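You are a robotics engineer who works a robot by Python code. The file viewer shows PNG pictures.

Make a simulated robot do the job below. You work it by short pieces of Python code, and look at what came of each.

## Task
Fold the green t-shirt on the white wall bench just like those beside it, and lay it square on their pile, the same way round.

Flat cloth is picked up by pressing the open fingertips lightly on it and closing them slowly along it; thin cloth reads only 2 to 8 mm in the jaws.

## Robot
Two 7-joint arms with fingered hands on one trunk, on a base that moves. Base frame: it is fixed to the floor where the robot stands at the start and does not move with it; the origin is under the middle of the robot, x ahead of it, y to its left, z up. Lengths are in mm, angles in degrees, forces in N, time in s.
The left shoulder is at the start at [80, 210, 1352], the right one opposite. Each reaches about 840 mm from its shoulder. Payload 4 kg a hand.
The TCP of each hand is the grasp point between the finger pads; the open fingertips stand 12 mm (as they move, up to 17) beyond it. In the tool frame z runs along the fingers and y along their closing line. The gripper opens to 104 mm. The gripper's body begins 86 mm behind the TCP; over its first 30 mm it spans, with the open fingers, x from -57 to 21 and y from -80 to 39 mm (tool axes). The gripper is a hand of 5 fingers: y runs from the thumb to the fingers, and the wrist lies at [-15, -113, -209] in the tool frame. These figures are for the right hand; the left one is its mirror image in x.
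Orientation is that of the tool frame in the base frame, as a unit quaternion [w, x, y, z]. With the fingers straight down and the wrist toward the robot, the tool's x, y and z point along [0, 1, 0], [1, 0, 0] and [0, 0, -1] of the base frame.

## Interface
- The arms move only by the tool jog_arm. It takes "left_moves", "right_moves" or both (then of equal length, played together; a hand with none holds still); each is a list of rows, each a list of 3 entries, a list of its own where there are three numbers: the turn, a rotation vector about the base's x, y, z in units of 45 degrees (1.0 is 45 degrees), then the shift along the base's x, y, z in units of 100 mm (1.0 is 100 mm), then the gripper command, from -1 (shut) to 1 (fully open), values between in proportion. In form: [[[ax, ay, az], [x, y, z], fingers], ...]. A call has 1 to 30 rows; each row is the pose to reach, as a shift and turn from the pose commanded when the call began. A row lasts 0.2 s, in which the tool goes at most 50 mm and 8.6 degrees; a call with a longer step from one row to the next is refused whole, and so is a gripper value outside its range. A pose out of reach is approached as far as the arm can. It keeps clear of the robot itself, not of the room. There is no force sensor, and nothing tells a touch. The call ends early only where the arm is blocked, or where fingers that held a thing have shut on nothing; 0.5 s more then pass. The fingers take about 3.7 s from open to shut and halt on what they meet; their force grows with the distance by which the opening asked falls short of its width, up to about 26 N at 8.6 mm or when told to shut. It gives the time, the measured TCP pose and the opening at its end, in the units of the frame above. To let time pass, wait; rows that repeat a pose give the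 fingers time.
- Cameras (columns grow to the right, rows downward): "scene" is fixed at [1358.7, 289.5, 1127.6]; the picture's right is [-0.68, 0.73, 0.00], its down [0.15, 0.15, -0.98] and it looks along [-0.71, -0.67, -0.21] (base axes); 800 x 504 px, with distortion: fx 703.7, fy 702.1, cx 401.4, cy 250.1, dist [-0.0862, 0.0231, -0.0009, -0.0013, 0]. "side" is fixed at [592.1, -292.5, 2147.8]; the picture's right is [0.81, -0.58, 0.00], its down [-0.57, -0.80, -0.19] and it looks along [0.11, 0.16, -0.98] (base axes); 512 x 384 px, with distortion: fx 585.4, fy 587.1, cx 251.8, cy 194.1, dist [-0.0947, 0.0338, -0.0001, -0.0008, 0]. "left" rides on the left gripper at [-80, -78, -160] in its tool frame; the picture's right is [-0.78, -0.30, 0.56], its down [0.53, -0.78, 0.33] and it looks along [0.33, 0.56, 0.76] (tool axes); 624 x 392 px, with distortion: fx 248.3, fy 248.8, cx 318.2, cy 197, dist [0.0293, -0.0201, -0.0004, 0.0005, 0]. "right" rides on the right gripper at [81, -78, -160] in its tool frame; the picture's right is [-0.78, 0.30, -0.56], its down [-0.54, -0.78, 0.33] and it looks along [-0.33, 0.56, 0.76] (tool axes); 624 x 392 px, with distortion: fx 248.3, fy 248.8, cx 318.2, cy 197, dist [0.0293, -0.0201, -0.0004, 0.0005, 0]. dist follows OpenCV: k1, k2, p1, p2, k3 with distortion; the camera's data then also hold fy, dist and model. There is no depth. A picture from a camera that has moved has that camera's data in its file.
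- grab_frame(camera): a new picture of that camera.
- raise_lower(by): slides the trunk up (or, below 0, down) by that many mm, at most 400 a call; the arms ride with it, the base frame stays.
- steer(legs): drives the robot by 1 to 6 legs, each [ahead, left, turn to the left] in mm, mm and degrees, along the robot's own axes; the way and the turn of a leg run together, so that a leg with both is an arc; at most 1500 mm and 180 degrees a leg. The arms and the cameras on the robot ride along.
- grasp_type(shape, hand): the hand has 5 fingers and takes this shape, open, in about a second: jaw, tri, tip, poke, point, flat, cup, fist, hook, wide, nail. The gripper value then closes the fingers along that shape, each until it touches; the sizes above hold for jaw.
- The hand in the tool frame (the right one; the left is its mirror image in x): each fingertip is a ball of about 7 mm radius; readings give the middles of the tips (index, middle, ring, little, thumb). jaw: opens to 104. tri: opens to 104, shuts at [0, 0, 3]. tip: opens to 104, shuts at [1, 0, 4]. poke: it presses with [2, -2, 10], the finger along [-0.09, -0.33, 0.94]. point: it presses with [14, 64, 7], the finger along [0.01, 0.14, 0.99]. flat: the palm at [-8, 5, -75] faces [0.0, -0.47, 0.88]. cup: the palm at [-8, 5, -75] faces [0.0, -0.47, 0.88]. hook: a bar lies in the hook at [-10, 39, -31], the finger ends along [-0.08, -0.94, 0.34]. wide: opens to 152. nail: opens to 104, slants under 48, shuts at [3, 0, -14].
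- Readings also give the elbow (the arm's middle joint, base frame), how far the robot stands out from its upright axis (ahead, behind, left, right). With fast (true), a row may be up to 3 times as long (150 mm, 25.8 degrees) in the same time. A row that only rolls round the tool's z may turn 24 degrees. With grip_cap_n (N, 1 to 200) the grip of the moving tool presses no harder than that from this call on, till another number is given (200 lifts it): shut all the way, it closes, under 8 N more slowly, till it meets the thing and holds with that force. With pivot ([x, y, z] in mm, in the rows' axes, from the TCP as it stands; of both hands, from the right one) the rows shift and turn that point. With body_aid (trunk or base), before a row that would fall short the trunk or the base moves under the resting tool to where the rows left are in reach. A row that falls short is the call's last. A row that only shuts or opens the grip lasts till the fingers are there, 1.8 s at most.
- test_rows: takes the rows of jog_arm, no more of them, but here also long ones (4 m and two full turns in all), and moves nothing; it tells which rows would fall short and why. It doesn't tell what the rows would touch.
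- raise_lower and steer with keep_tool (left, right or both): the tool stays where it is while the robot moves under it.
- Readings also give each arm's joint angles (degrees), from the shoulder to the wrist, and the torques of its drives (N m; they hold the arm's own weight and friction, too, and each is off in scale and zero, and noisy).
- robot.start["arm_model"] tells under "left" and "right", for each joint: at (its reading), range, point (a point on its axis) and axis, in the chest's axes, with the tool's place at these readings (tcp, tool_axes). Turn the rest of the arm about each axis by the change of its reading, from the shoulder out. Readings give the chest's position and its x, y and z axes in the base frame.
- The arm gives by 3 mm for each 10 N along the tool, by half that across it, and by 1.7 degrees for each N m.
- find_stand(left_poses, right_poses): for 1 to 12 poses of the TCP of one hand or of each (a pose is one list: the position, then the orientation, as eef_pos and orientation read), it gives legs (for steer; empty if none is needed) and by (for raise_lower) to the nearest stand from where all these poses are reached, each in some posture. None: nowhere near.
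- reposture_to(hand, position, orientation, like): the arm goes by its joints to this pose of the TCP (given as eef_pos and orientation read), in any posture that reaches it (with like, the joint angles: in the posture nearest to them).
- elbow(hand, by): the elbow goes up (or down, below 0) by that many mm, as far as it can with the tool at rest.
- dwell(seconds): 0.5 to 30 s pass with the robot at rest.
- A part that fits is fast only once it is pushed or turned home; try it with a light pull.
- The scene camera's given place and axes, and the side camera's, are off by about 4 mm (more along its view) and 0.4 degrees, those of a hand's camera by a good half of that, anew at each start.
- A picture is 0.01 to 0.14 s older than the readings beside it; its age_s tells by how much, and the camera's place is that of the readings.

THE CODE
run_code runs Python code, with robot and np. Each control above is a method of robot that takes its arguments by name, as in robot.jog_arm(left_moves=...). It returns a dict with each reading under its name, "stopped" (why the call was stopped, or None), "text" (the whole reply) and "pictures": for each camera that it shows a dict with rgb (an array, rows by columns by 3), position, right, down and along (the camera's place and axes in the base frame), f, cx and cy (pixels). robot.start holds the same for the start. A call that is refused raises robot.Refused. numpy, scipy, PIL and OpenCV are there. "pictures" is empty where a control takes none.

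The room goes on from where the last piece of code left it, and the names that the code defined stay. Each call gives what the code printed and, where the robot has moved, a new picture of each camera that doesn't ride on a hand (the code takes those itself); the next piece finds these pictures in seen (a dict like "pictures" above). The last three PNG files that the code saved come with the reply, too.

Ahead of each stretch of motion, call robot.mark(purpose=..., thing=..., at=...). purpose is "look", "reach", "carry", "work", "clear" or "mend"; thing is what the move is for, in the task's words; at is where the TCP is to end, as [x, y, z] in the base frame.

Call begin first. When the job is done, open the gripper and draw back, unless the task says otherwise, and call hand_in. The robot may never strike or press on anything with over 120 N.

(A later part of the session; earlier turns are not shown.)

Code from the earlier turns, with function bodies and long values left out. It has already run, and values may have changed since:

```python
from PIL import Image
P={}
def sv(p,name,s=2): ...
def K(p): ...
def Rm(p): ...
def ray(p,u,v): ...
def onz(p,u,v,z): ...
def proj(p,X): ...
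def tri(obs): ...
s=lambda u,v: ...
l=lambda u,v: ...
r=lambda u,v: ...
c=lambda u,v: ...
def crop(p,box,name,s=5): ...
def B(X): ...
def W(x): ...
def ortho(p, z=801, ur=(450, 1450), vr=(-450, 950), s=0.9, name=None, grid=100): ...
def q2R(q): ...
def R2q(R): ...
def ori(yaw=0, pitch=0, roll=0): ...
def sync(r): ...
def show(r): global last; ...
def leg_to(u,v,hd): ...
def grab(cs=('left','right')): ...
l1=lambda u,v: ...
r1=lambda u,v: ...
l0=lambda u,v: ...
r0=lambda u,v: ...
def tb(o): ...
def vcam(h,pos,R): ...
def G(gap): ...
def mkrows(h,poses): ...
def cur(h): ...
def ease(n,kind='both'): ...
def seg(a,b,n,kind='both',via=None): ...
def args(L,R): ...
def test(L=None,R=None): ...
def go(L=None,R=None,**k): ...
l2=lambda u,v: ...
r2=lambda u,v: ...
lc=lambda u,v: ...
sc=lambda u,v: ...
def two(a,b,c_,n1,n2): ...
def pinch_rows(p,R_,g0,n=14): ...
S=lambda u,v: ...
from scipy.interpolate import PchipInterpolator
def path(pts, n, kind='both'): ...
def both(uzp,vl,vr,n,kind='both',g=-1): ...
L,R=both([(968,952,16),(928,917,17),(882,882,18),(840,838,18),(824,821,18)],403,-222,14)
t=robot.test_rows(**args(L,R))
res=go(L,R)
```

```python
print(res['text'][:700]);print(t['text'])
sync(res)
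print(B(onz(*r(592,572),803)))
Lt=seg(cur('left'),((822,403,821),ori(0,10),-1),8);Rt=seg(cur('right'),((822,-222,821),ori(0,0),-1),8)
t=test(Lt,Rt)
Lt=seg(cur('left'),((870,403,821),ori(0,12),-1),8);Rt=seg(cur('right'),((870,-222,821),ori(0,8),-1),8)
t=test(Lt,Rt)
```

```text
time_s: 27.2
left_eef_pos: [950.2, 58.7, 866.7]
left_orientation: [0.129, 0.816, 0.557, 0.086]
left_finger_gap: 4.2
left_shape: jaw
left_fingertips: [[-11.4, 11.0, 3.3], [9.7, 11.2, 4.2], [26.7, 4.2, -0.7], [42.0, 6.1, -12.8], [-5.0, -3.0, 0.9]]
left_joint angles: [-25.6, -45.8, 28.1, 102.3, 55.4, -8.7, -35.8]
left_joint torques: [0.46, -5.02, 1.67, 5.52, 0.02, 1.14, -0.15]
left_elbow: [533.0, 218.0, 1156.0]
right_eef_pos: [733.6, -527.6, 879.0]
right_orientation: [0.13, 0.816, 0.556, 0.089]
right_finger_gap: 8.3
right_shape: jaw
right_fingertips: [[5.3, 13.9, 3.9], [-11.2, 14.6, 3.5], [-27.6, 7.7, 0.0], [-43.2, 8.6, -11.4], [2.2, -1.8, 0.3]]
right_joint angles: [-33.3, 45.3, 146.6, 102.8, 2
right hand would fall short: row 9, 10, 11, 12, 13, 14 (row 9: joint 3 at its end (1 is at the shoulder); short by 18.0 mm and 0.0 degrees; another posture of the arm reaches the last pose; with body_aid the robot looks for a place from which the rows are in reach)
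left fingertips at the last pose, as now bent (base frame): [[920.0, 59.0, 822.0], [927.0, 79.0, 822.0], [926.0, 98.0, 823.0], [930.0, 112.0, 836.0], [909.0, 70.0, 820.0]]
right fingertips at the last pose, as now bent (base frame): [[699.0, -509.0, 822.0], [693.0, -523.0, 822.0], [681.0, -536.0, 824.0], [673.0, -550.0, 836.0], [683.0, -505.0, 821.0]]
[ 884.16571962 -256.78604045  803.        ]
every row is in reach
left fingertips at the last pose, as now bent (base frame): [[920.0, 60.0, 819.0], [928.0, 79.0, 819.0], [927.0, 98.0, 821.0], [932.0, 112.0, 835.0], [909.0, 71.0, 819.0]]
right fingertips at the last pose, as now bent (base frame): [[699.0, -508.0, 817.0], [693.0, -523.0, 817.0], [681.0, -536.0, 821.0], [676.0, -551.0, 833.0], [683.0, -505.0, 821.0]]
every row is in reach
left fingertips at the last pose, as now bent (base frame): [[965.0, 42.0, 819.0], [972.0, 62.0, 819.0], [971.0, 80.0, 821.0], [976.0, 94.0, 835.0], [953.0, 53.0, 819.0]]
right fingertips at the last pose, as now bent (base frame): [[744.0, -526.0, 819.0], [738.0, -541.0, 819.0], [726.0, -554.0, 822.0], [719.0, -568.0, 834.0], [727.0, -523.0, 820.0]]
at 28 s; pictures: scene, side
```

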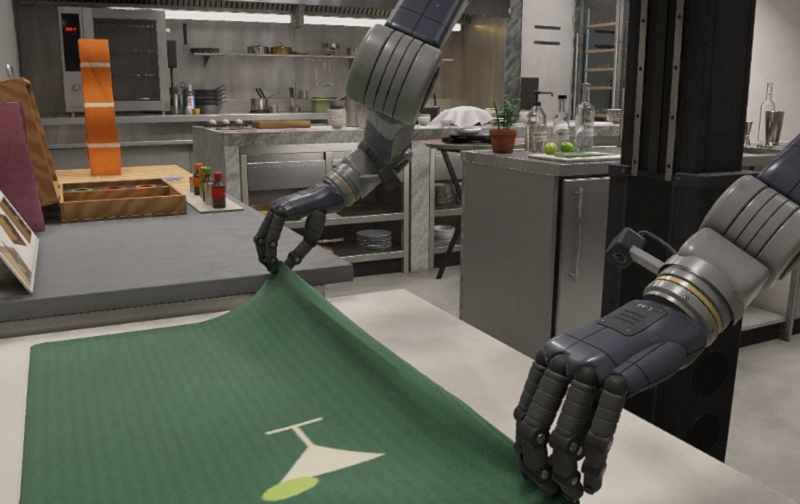

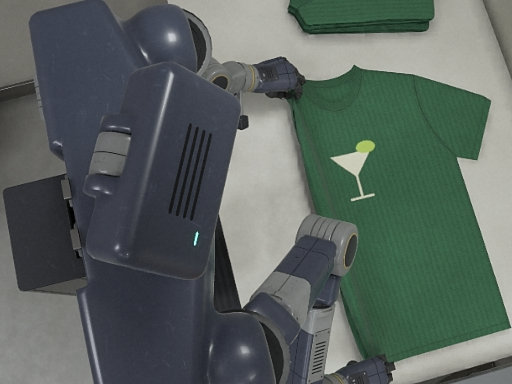

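```python
robot.mark(purpose='work',thing='green t-shirt, fold the near side under',at=W([815,403,821]).tolist())
res=robot.steer(legs=[[-65,0,0]],keep_tool='both');sync(res);show(res)
def ok(L=None,R=None):
    t=robot.test_rows(**args(L,R));good=t['text'].startswith('every row')
    if not good:print(t['text'][:700])
    return good
pl,pr=cur('left')[0],cur('right')[0]
L=path([[*pl,0,18,-1],[835,403,846,0,18,-1],[812,403,821,0,18,-1]],9)
R=path([[*pr,0,18,-1],[842,-222,855,0,18,-1],[812,-222,821,0,18,-1]],9)
if ok(L,R):
    res=go(L,R)
grab()
sv(P['left'],'left.png');sv(P['right'],'right.png')
```

```text
t 29.6 stopped None
left pos [863.4 403.5 865.7] cmd [863.4 403.5 865.7] ypr [ 0.1 17.9  0.2] gap 4.2 elbow [ 403.  361. 1102.]
   tips [[-11.4, 11.0, 3.3], [9.7, 11.2, 4.2], [26.7, 4.2, -0.7], [42.0, 6.1, -12.8], [-5.0, -3.0, 0.9]]
   q [-22.6, -30.5, 33.2, 98.0, 45.6, -20.5, -34.2] tq [0.28, -2.33, 1.06, 6.7, 0.2, 1.25, -0.13]
right pos [ 877.5 -221.7  878.3] cmd [ 877.5 -221.7  878.3] ypr [ 0.1 18.   0.1] gap 8.3 elbow [ 757.   28. 1172.]
   tips [[5.3, 13.9, 3.9], [-11.2, 14.6, 3.5], [-27.6, 7.7, 0.0], [-43.2, 8.6, -11.4], [2.2, -1.8, 0.3]]
   q [-32.3, 50.3, 138.4, 98.1, 19.4, -80.9, -118.5] tq [-0.27, 6.21, -2.88, 4.59, 1.12, -0.43, -0.04]
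base [481.8  96.1] -0.1 chest z 1352.3 out [440.0, 270.0, 370.0, 380.0]
right hand would fall short: row 7, 8, 9 (row 7: joint 3 at its end (1 is at the shoulder); short by 3.0 mm and 0.0 degrees; another posture of the arm reaches the last pose; with body_aid the robot looks for a place from which the rows are in reach)
left fingertips at the last pose, as now bent (base frame): [[910.0, 63.0, 821.0], [918.0, 83.0, 821.0], [917.0, 101.0, 822.0], [920.0, 116.0, 835.0], [899.0, 74.0, 819.0]]
right fingertips at the last pose, as now bent (base frame): [[689.0, -504.0, 822.0], [683.0, -519.0, 822.0], [671.0, -532.0, 824.0], [663.0, -546.0, 835.0], [673.0, -501.0, 820.0]]
at 30 s; pictures: scene, side, left.png, right.png
```

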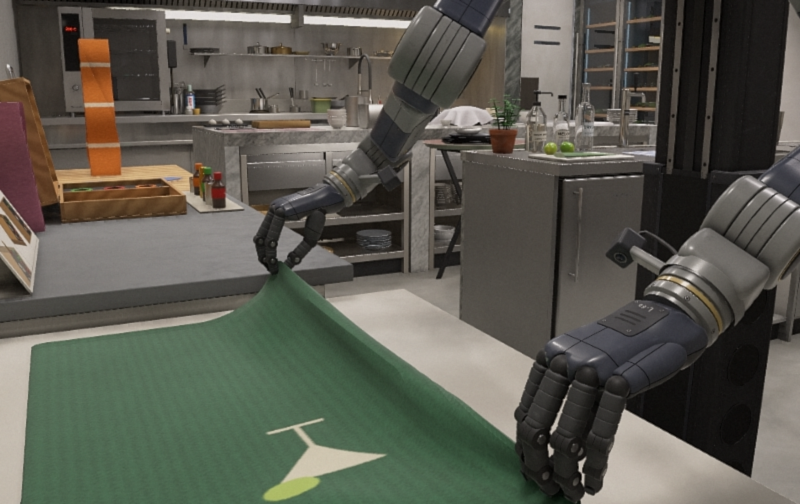

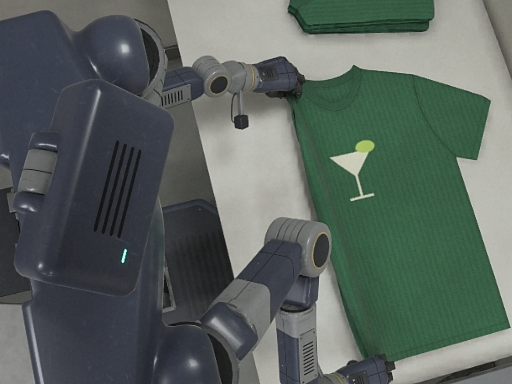

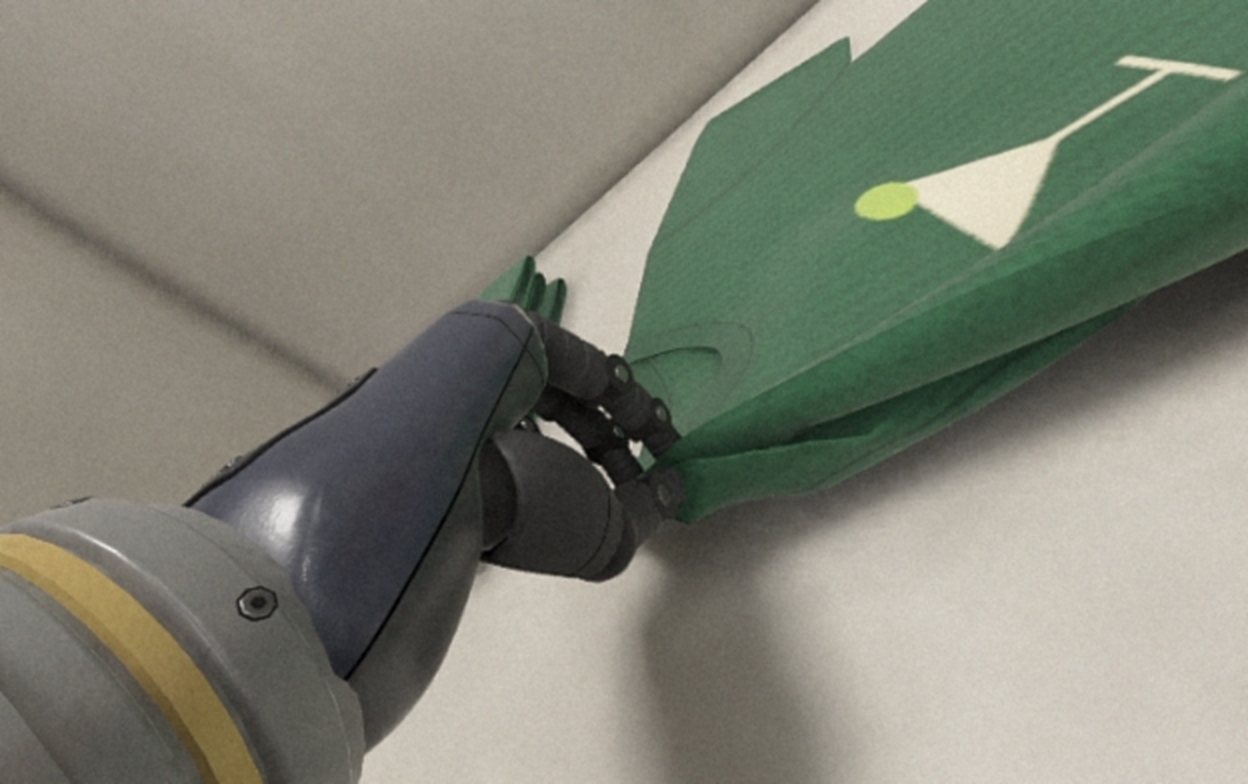

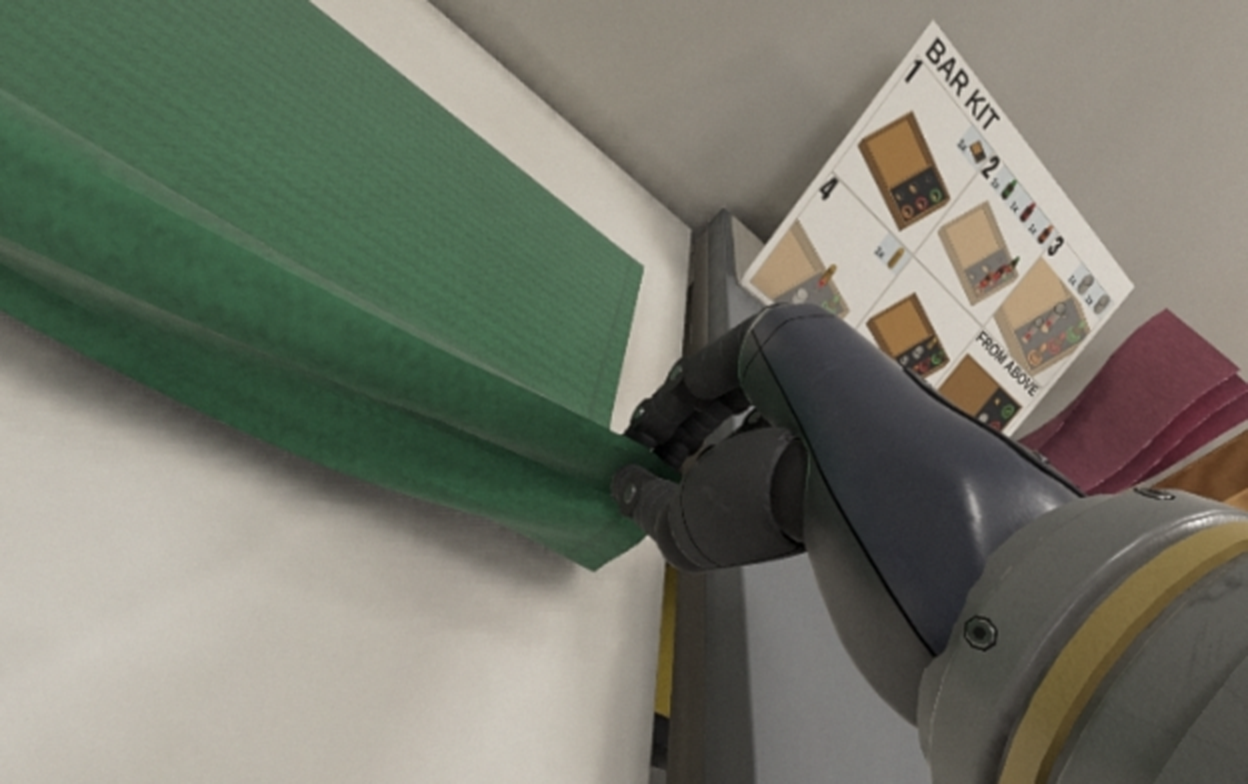

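```python
L=path([[*pl,0,18,-1],[835,403,846,0,18,-1],[813,403,821,0,16,-1]],9)
R=path([[*pr,0,18,-1],[842,-222,855,0,15,-1],[813,-222,821,0,9,-1]],9)
if ok(L,R):
    res=go(L,R)
grab()
sv(P['left'],'left.png');sv(P['right'],'right.png')
```

```text
t 32.3 stopped None
left pos [812.4 403.2 821.1] cmd [813. 403. 821.] ypr [ 0.  16.3  0.2] gap 4.2 elbow [ 379.  404. 1133.]
   tips [[-11.4, 11.0, 3.3], [9.7, 11.2, 4.2], [26.7, 4.2, -0.7], [42.0, 6.1, -12.8], [-5.0, -3.0, 0.9]]
   q [-30.6, -39.7, 29.2, 92.3, 55.8, -6.0, -36.9] tq [0.58, -3.88, 1.75, 5.84, -0.02, 0.89, -0.11]
right pos [ 812.5 -221.6  821.9] cmd [ 813. -222.  821.] ypr [0.2 9.1 0.1] gap 6.7 elbow [ 739.   19. 1149.]
   tips [[9.8, 12.0, 4.8], [-11.2, 14.6, 3.5], [-27.4, 6.7, -0.2], [-43.2, 8.6, -11.4], [3.7, -2.3, -0.3]]
   q [-33.3, 44.2, 144.0, 94.2, 17.2, -78.2, -121.4] tq [-0.2, 4.86, -2.42, 4.23, 0.69, -0.29, 0.01]
base [481.8  96.1] -0.1 chest z 1352.4 out [380.0, 270.0, 370.0, 380.0]
at 32 s; pictures: scene, side, left.png, right.png
```

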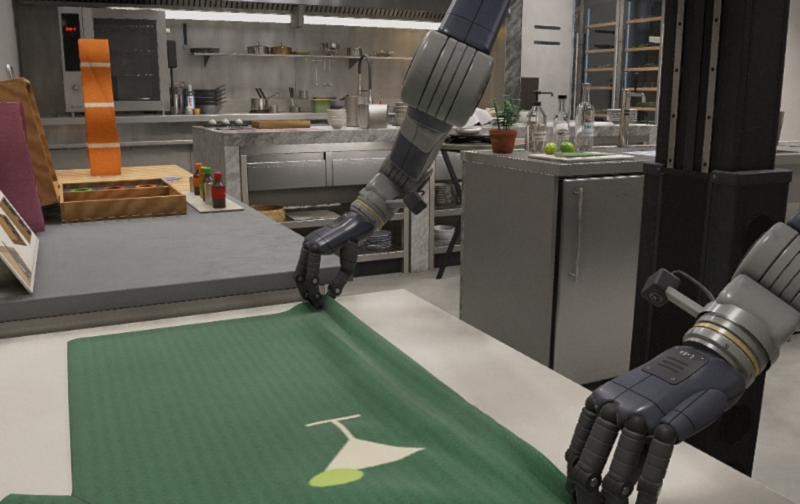

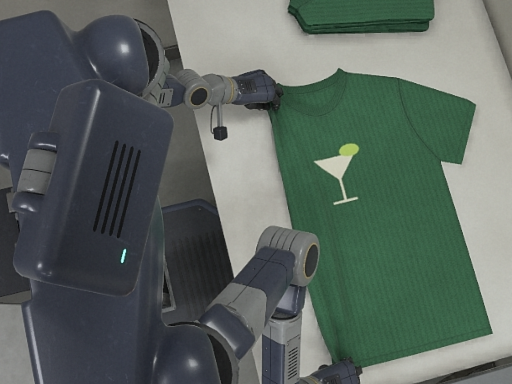

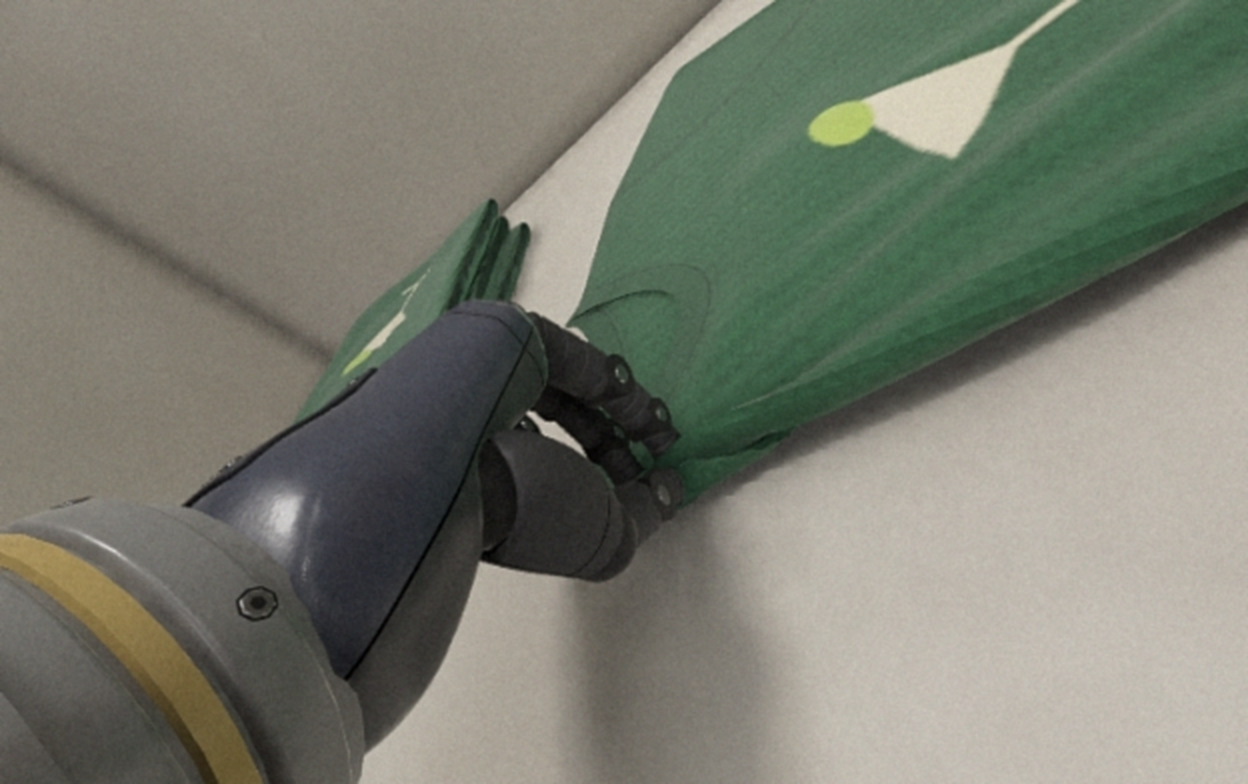

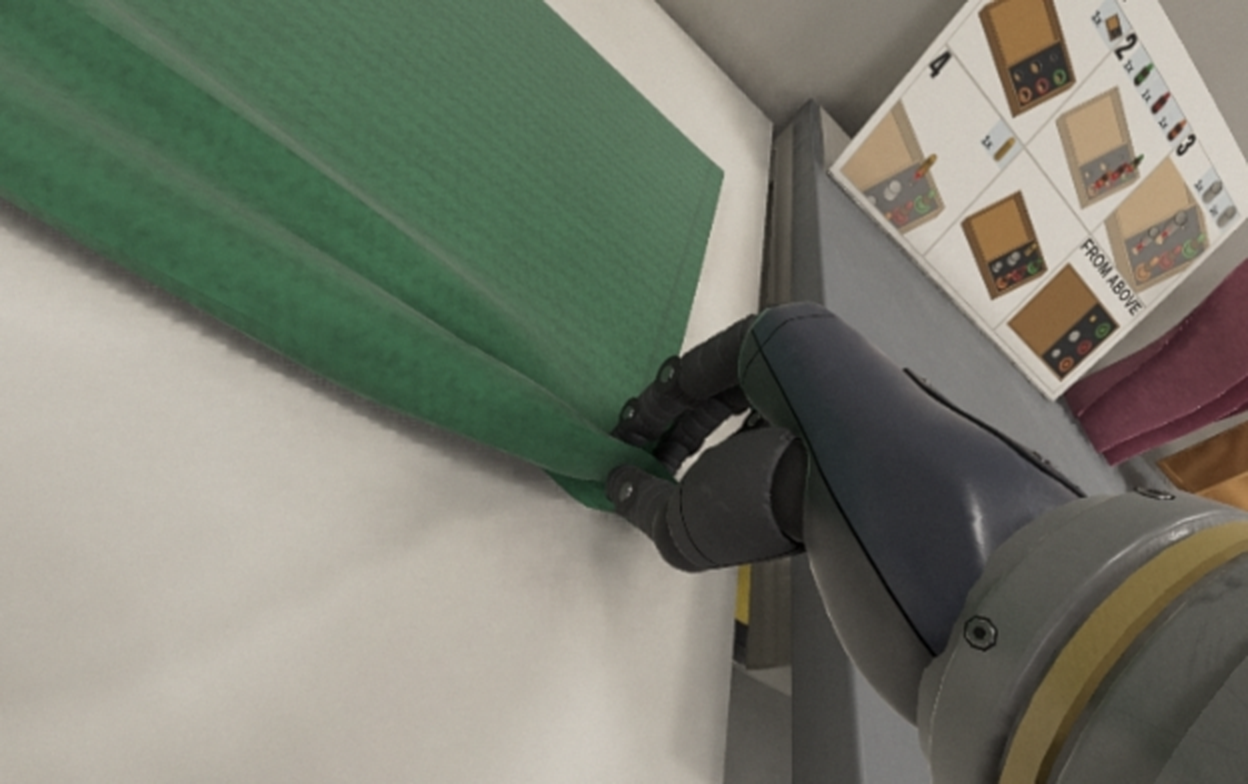

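```python
P['side']=seen['side'];P['scene']=seen['scene']
def cropg(p,box,name,s=5,gam=0.65):
    im=Image.fromarray((255*(p['rgb']/255.)**gam).astype(np.uint8)).crop(box);im.resize((im.width*s,im.height*s),Image.BICUBIC).save(name)
cropg(P['right'],(220,170,380,290),'c1.png',7)
cropg(P['scene'],(240,260,420,380),'c2.png',6)
ortho(P['side'],z=805,name='o1.png',ur=(650,1400),vr=(-320,560),s=1.4,grid=50)
```

```text
at 32 s; pictures: c1.png, c2.png, o1.png
```

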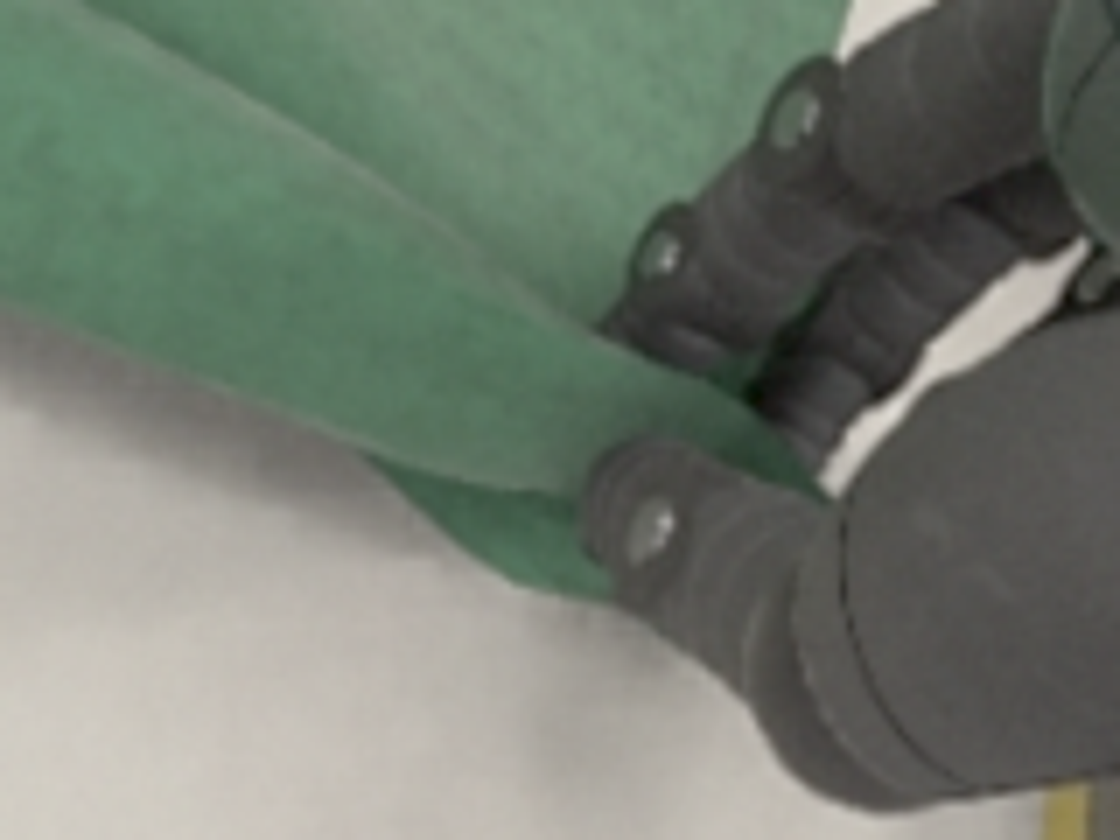

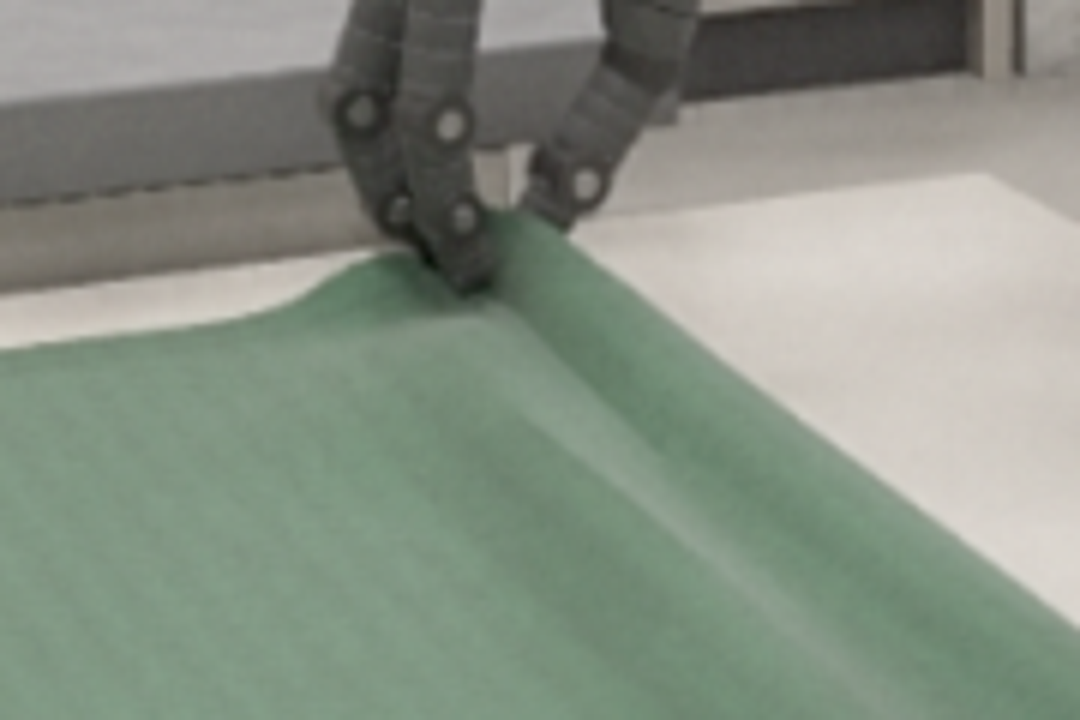

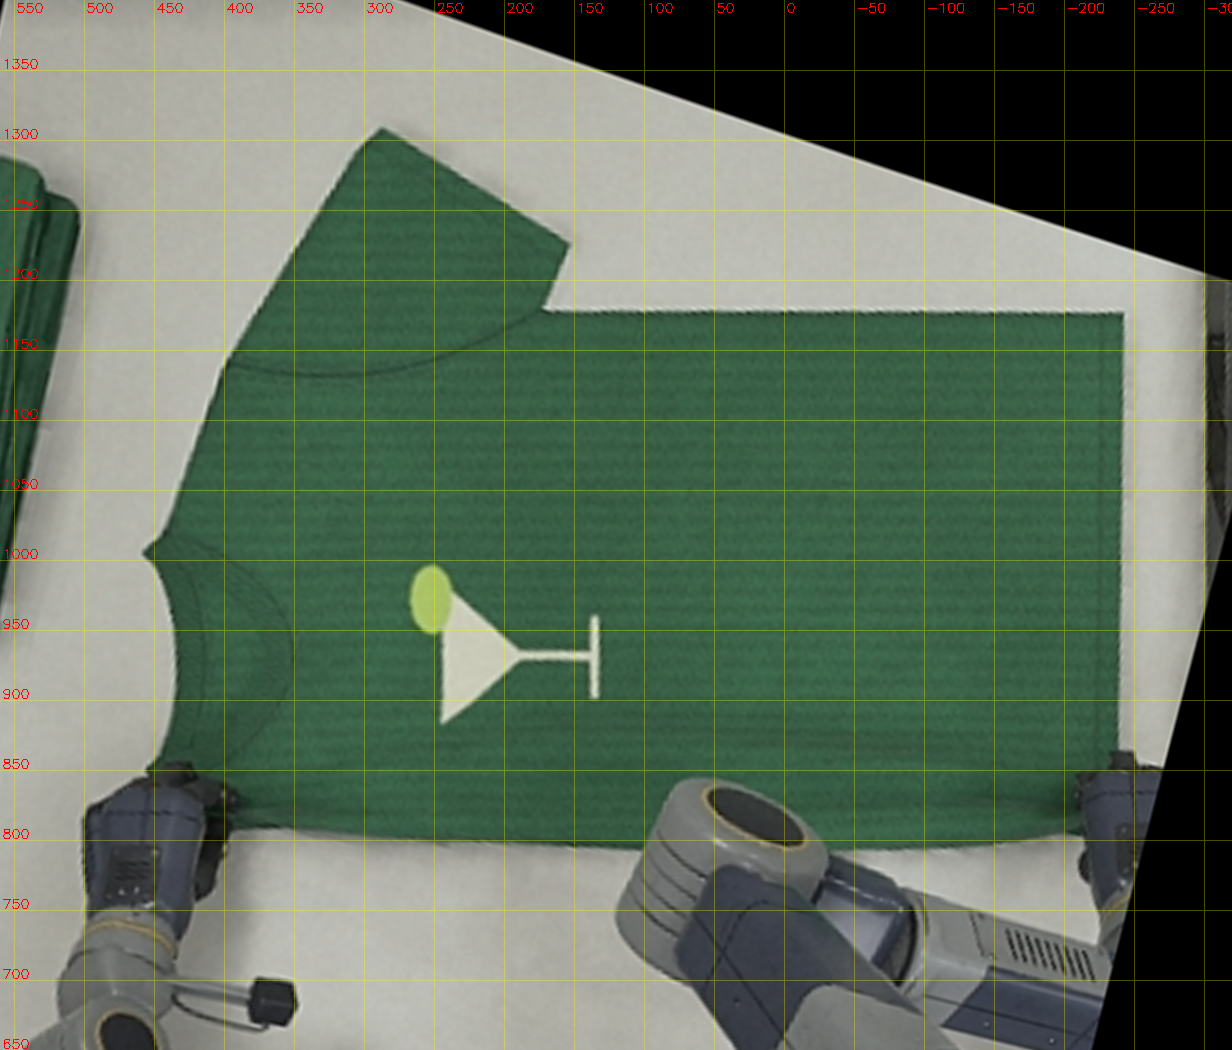

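```python
def rel(v,p0):
    a=path([[813,v,821,0,p0,-1],[806,v,822,0,p0*0.6,G(22)],[798,v,826,0,p0*0.3,G(44)]],7,'lin')
    b=path([[798,v,826,0,p0*0.3,G(44)],[800,v,860,0,0,G(58)],[850,v,915,0,0,G(58)],[960,v,925,0,0,G(58)],[1040,v,900,0,0,G(58)]],12)
    return a,b
La,Lb=rel(403,16);Ra,Rb=rel(-222,9)
if ok(La+Lb,Ra+Rb):
    robot.mark(purpose='clear',thing='green t-shirt, near fold',at=W([800,403,860]).tolist())
    res=go(La+Lb[:3],Ra+Rb[:3])
    robot.mark(purpose='reach',thing='green t-shirt, far fold line',at=W([1040,403,900]).tolist())
    res=go(Lb[3:],Rb[3:])
grab(('left','right','side','scene'))
sv(P['left'],'left.png');sv(P['right'],'right.png')
ortho(P['side'],z=805,name='o1.png',ur=(650,1400),vr=(-320,560),s=1.4,grid=50)
```

```text
t 36.4 stopped None
left pos [807.4 402.5 879.5] cmd [807.5 403.  879.5] ypr [ 0.1 -0.   0.2] gap 55.7 elbow [ 403.  335. 1098.]
   tips [[-5.2, 34.6, 3.4], [10.8, 36.5, 4.2], [27.9, 36.4, -0.3], [43.4, 38.8, -12.0], [-0.3, -36.2, 3.1]]
   q [-13.6, -28.7, 32.1, 109.4, 27.9, -49.5, -22.0] tq [-0.05, -0.8, 0.47, 6.1, 0.19, 0.93, -0.02]
right pos [ 806.9 -221.8  879.9] cmd [ 807.5 -222.   879.5] ypr [0.  0.2 0.1] gap 57.0 elbow [ 753.   42. 1180.]
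   tips [[5.9, 36.6, 4.9], [-11.1, 36.2, 3.9], [-27.1, 36.5, 0.2], [-42.9, 38.5, -12.0], [-0.1, -37.3, 2.6]]
   q [-35.4, 52.1, 136.6, 108.0, 1.8, -79.6, -110.6] tq [-0.21, 5.83, -3.04, 4.37, 0.76, -0.3, 0.03]
base [481.8  96.1] -0.1 chest z 1352.9 out [400.0, 270.0, 370.0, 380.0]
t 38.7 stopped None
left pos [1040.1  402.2  899.9] cmd [1040.  403.  900.] ypr [ 0.1 -0.   0.2] gap 55.7 elbow [ 662.  274. 1071.]
   tips [[-5.4, 36.0, 4.8], [10.8, 36.5, 4.2], [27.9, 36.4, -0.3], [43.4, 38.8, -12.0], [-0.3, -36.2, 3.1]]
   q [-11.4, 23.5, 40.2, 75.6, 3.4, -61.1, -31.5] tq [-0.4, 8.79, -1.96, 6.42, 0.48, 0.89, -0.08]
right pos [1039.2 -222.2  900.2] cmd [1040. -222.  900.] ypr [0.  0.2 0.1] gap 57.0 elbow [ 807.   12. 1230.]
   tips [[5.9, 36.6, 4.9], [-11.1, 36.2, 3.9], [-27.1, 36.5, 0.2], [-42.9, 38.5, -12.0], [-0.1, -37.3, 2.6]]
   q [-22.9, 64.6, 110.8, 74.7, -27.1, -53.2, -83.5] tq [-0.7, 10.84, -4.25, 2.05, 0.77, 0.15, 0.0]
base [481.8  96.1] -0.1 chest z 1352.4 out [630.0, 270.0, 370.0, 380.0]
at 39 s; pictures: scene, side, left.png, right.png, o1.png
```

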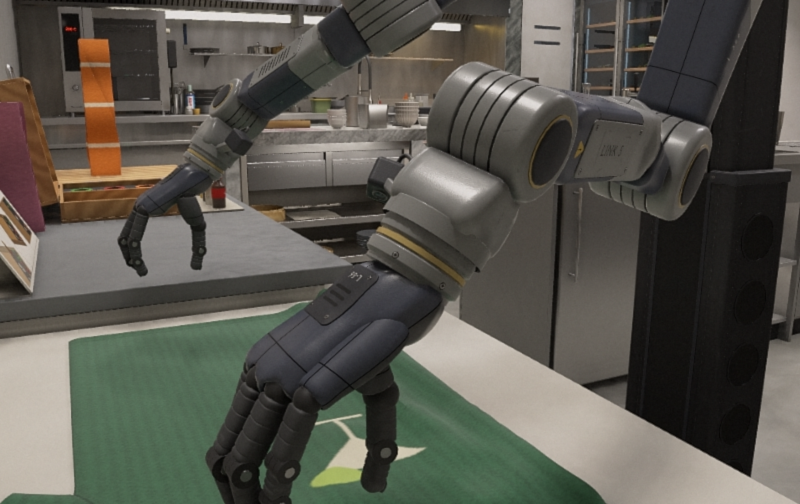

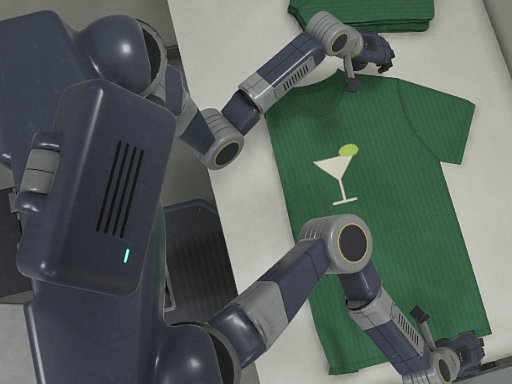

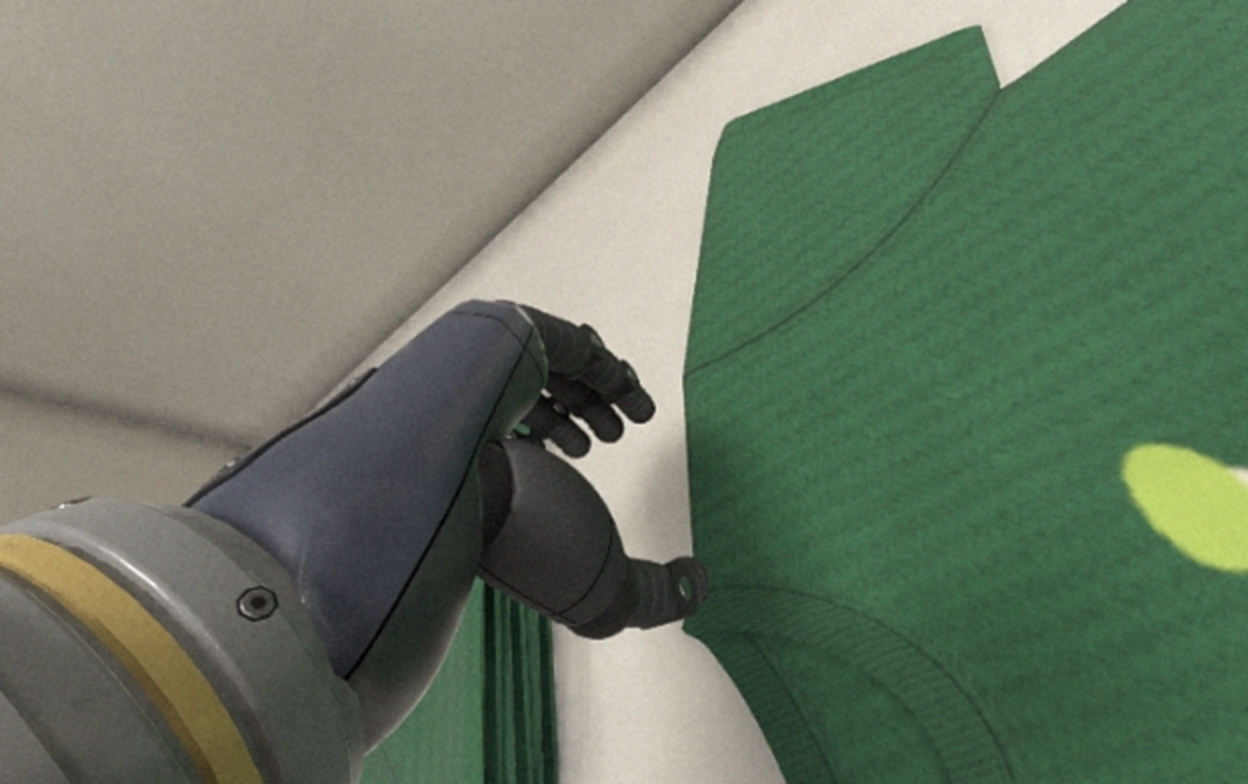

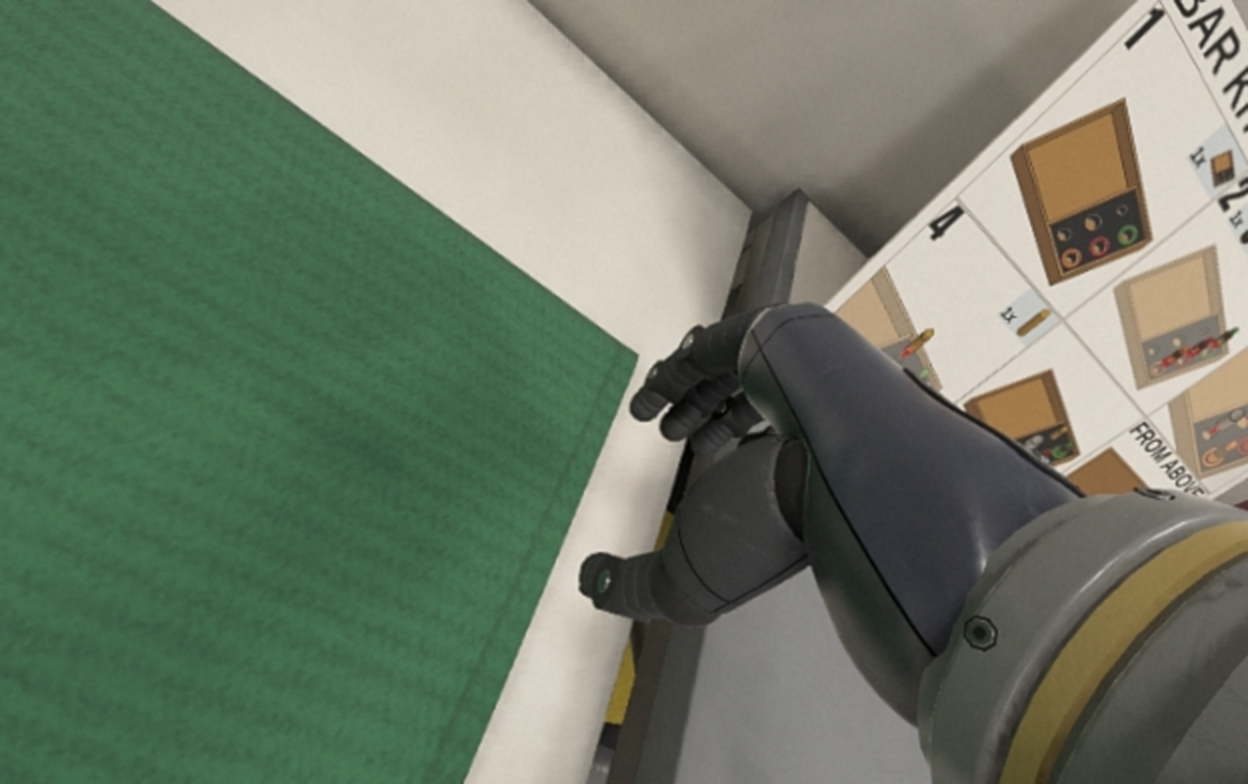

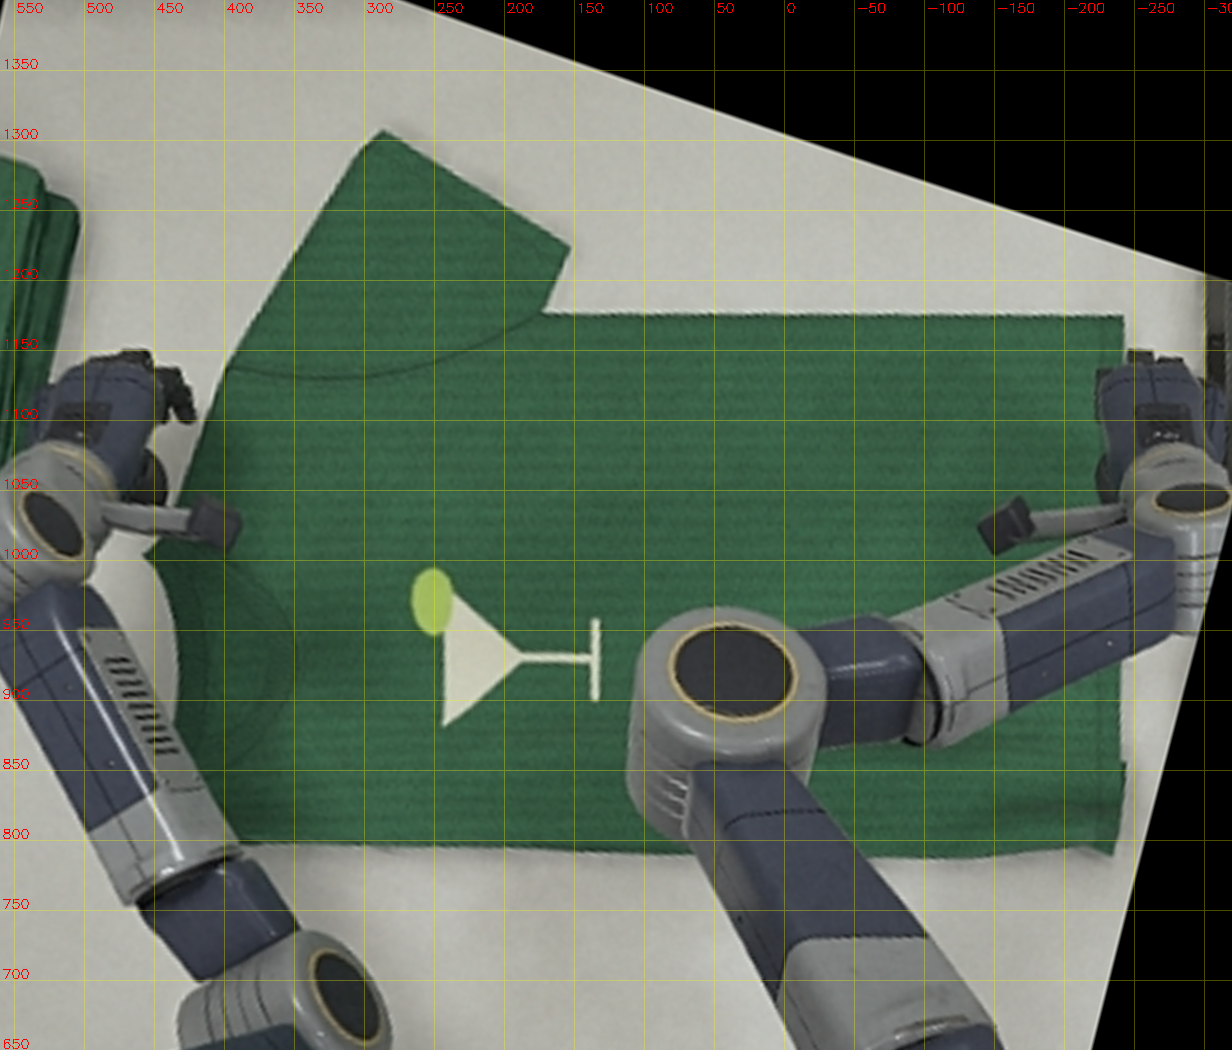

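```python
ims=[robot.grab_frame(camera='side')['pictures']['side']['rgb'].astype(float) for _ in range(4)]
pp=dict(P['side']);pp['rgb']=np.mean(ims,0).astype(np.uint8)
cropg(pp,(300,320,380,384),'c1.png',12)
cropg(P['scene'],(240,280,360,350),'c2.png',8)
UP=1063
def far_all(vl,vr):
    out=[]
    for h,v in(('left',vl),('right',vr)):
        a=seg(cur(h),((UP,v,809),ori(0,-1.2),G(60)),4)
        b=path([[UP,v,809,0,-1,-1],[1020,v,900,0,-5,-1],[920,v,1000,0,-12,-1],[815,v,1035,0,-15,-1]],10)
        c_=path([[815,v,1035,0,-15,-1],[880,v,985,0,-18,-1],[970,v,900,0,-18,-1],[1060,v,822,0,-15,-1]],10)
        d=path([[1060,v,822,0,-15,-1],[1078,v,828,0,-4,0],[1078,v,880,0,0,0]],4)
        out.append(a+b+c_+d)
    return out
L,R=far_all(398,-217);t=test(L,R)
```

```text
every row is in reach
left fingertips at the last pose, as now bent (base frame): [[1180.0, -43.0, 876.0], [1186.0, -27.0, 876.0], [1193.0, -12.0, 880.0], [1201.0, 1.0, 892.0], [1115.0, -11.0, 877.0]]
right fingertips at the last pose, as now bent (base frame): [[959.0, -604.0, 876.0], [953.0, -620.0, 876.0], [947.0, -635.0, 880.0], [943.0, -650.0, 892.0], [889.0, -583.0, 877.0]]
at 39 s; pictures: scene, side, c1.png, c2.png
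```

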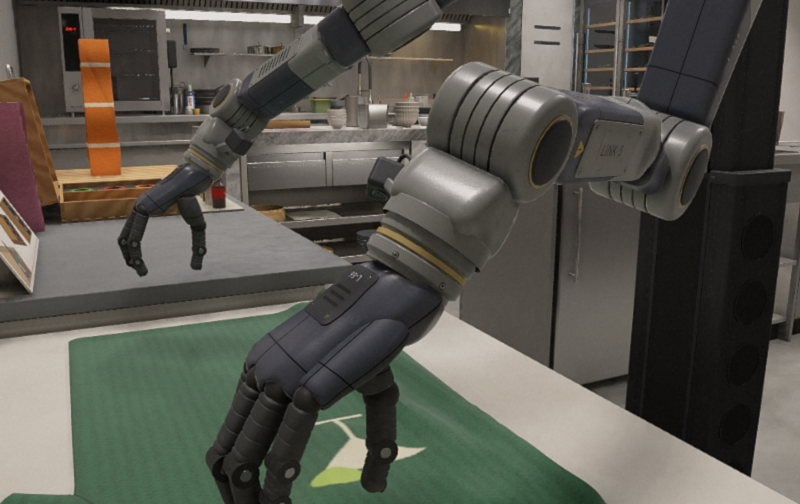

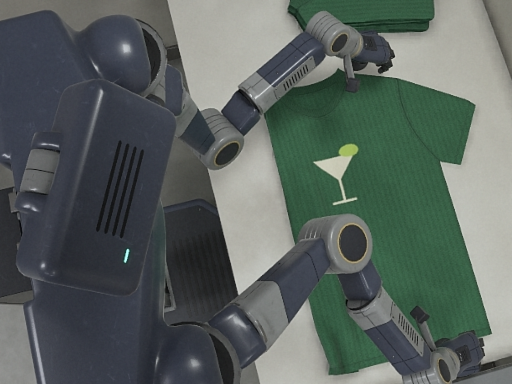

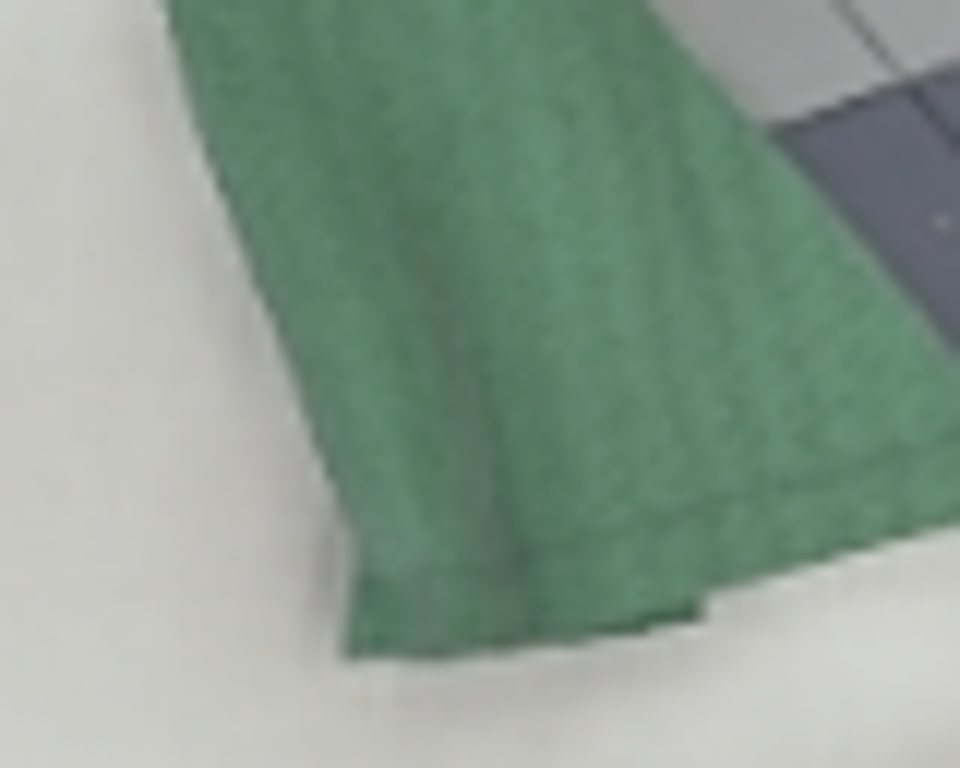

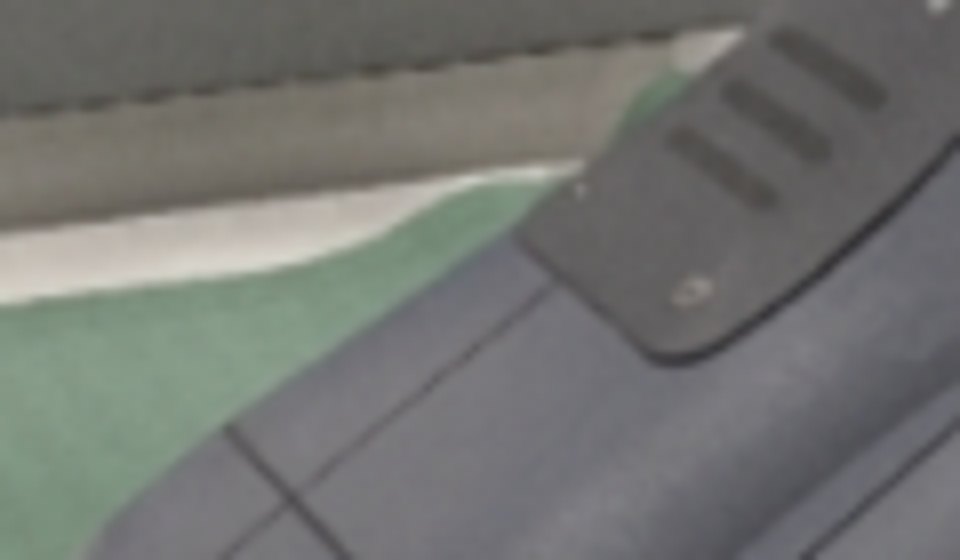

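```python
UP=1065
L=seg(cur('left'),((UP,396,808.5),ori(0,-1.3),G(60)),7,via=(UP,398,880))
R=seg(cur('right'),((UP,-217,808.5),ori(0,-1.0),G(60)),7,via=(UP,-217,880))
if ok(L,R):
    robot.mark(purpose='reach',thing='green t-shirt, far fold line',at=W([UP,396,809]).tolist())
    res=go(L,R)
grab(('left','right','side','scene'))
sv(P['left'],'left.png');sv(P['right'],'right.png')
cropg(P['scene'],(260,265,380,345),'c2.png',8)
```

```text
t 40.7 stopped None
left pos [1066.4  395.9  813.3] cmd [1065.   396.   808.5] ypr [ 0.1 -0.3  0.1] gap 58.9 elbow [ 688.  281. 1082.]
   tips [[-5.6, 34.6, 4.3], [11.1, 35.4, 3.1], [28.4, 37.4, -0.4], [43.0, 40.6, -11.6], [0.5, -37.7, 2.6]]
   q [-6.4, 28.6, 39.5, 51.6, 2.8, -43.1, -35.9] tq [-0.47, 6.89, -1.38, 3.51, 0.0, 0.08, -0.17]
right pos [1065.2 -217.3  812.5] cmd [1065.  -217.   808.5] ypr [-0.  -0.4  0. ] gap 60.2 elbow [ 803.  -33. 1192.]
   tips [[5.9, 36.6, 4.9], [-11.3, 36.4, 3.2], [-27.0, 37.3, 0.7], [-43.0, 38.5, -12.2], [0.1, -38.4, 3.3]]
   q [-13.6, 56.2, 110.5, 50.4, -26.3, -38.1, -81.8] tq [-0.34, 9.05, -1.87, 0.32, -0.09, -0.04, 0.06]
base [481.8  96.1] -0.1 chest z 1352.6 out [660.0, 270.0, 360.0, 380.0]
at 41 s; pictures: scene, side, left.png, right.png, c2.png
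```

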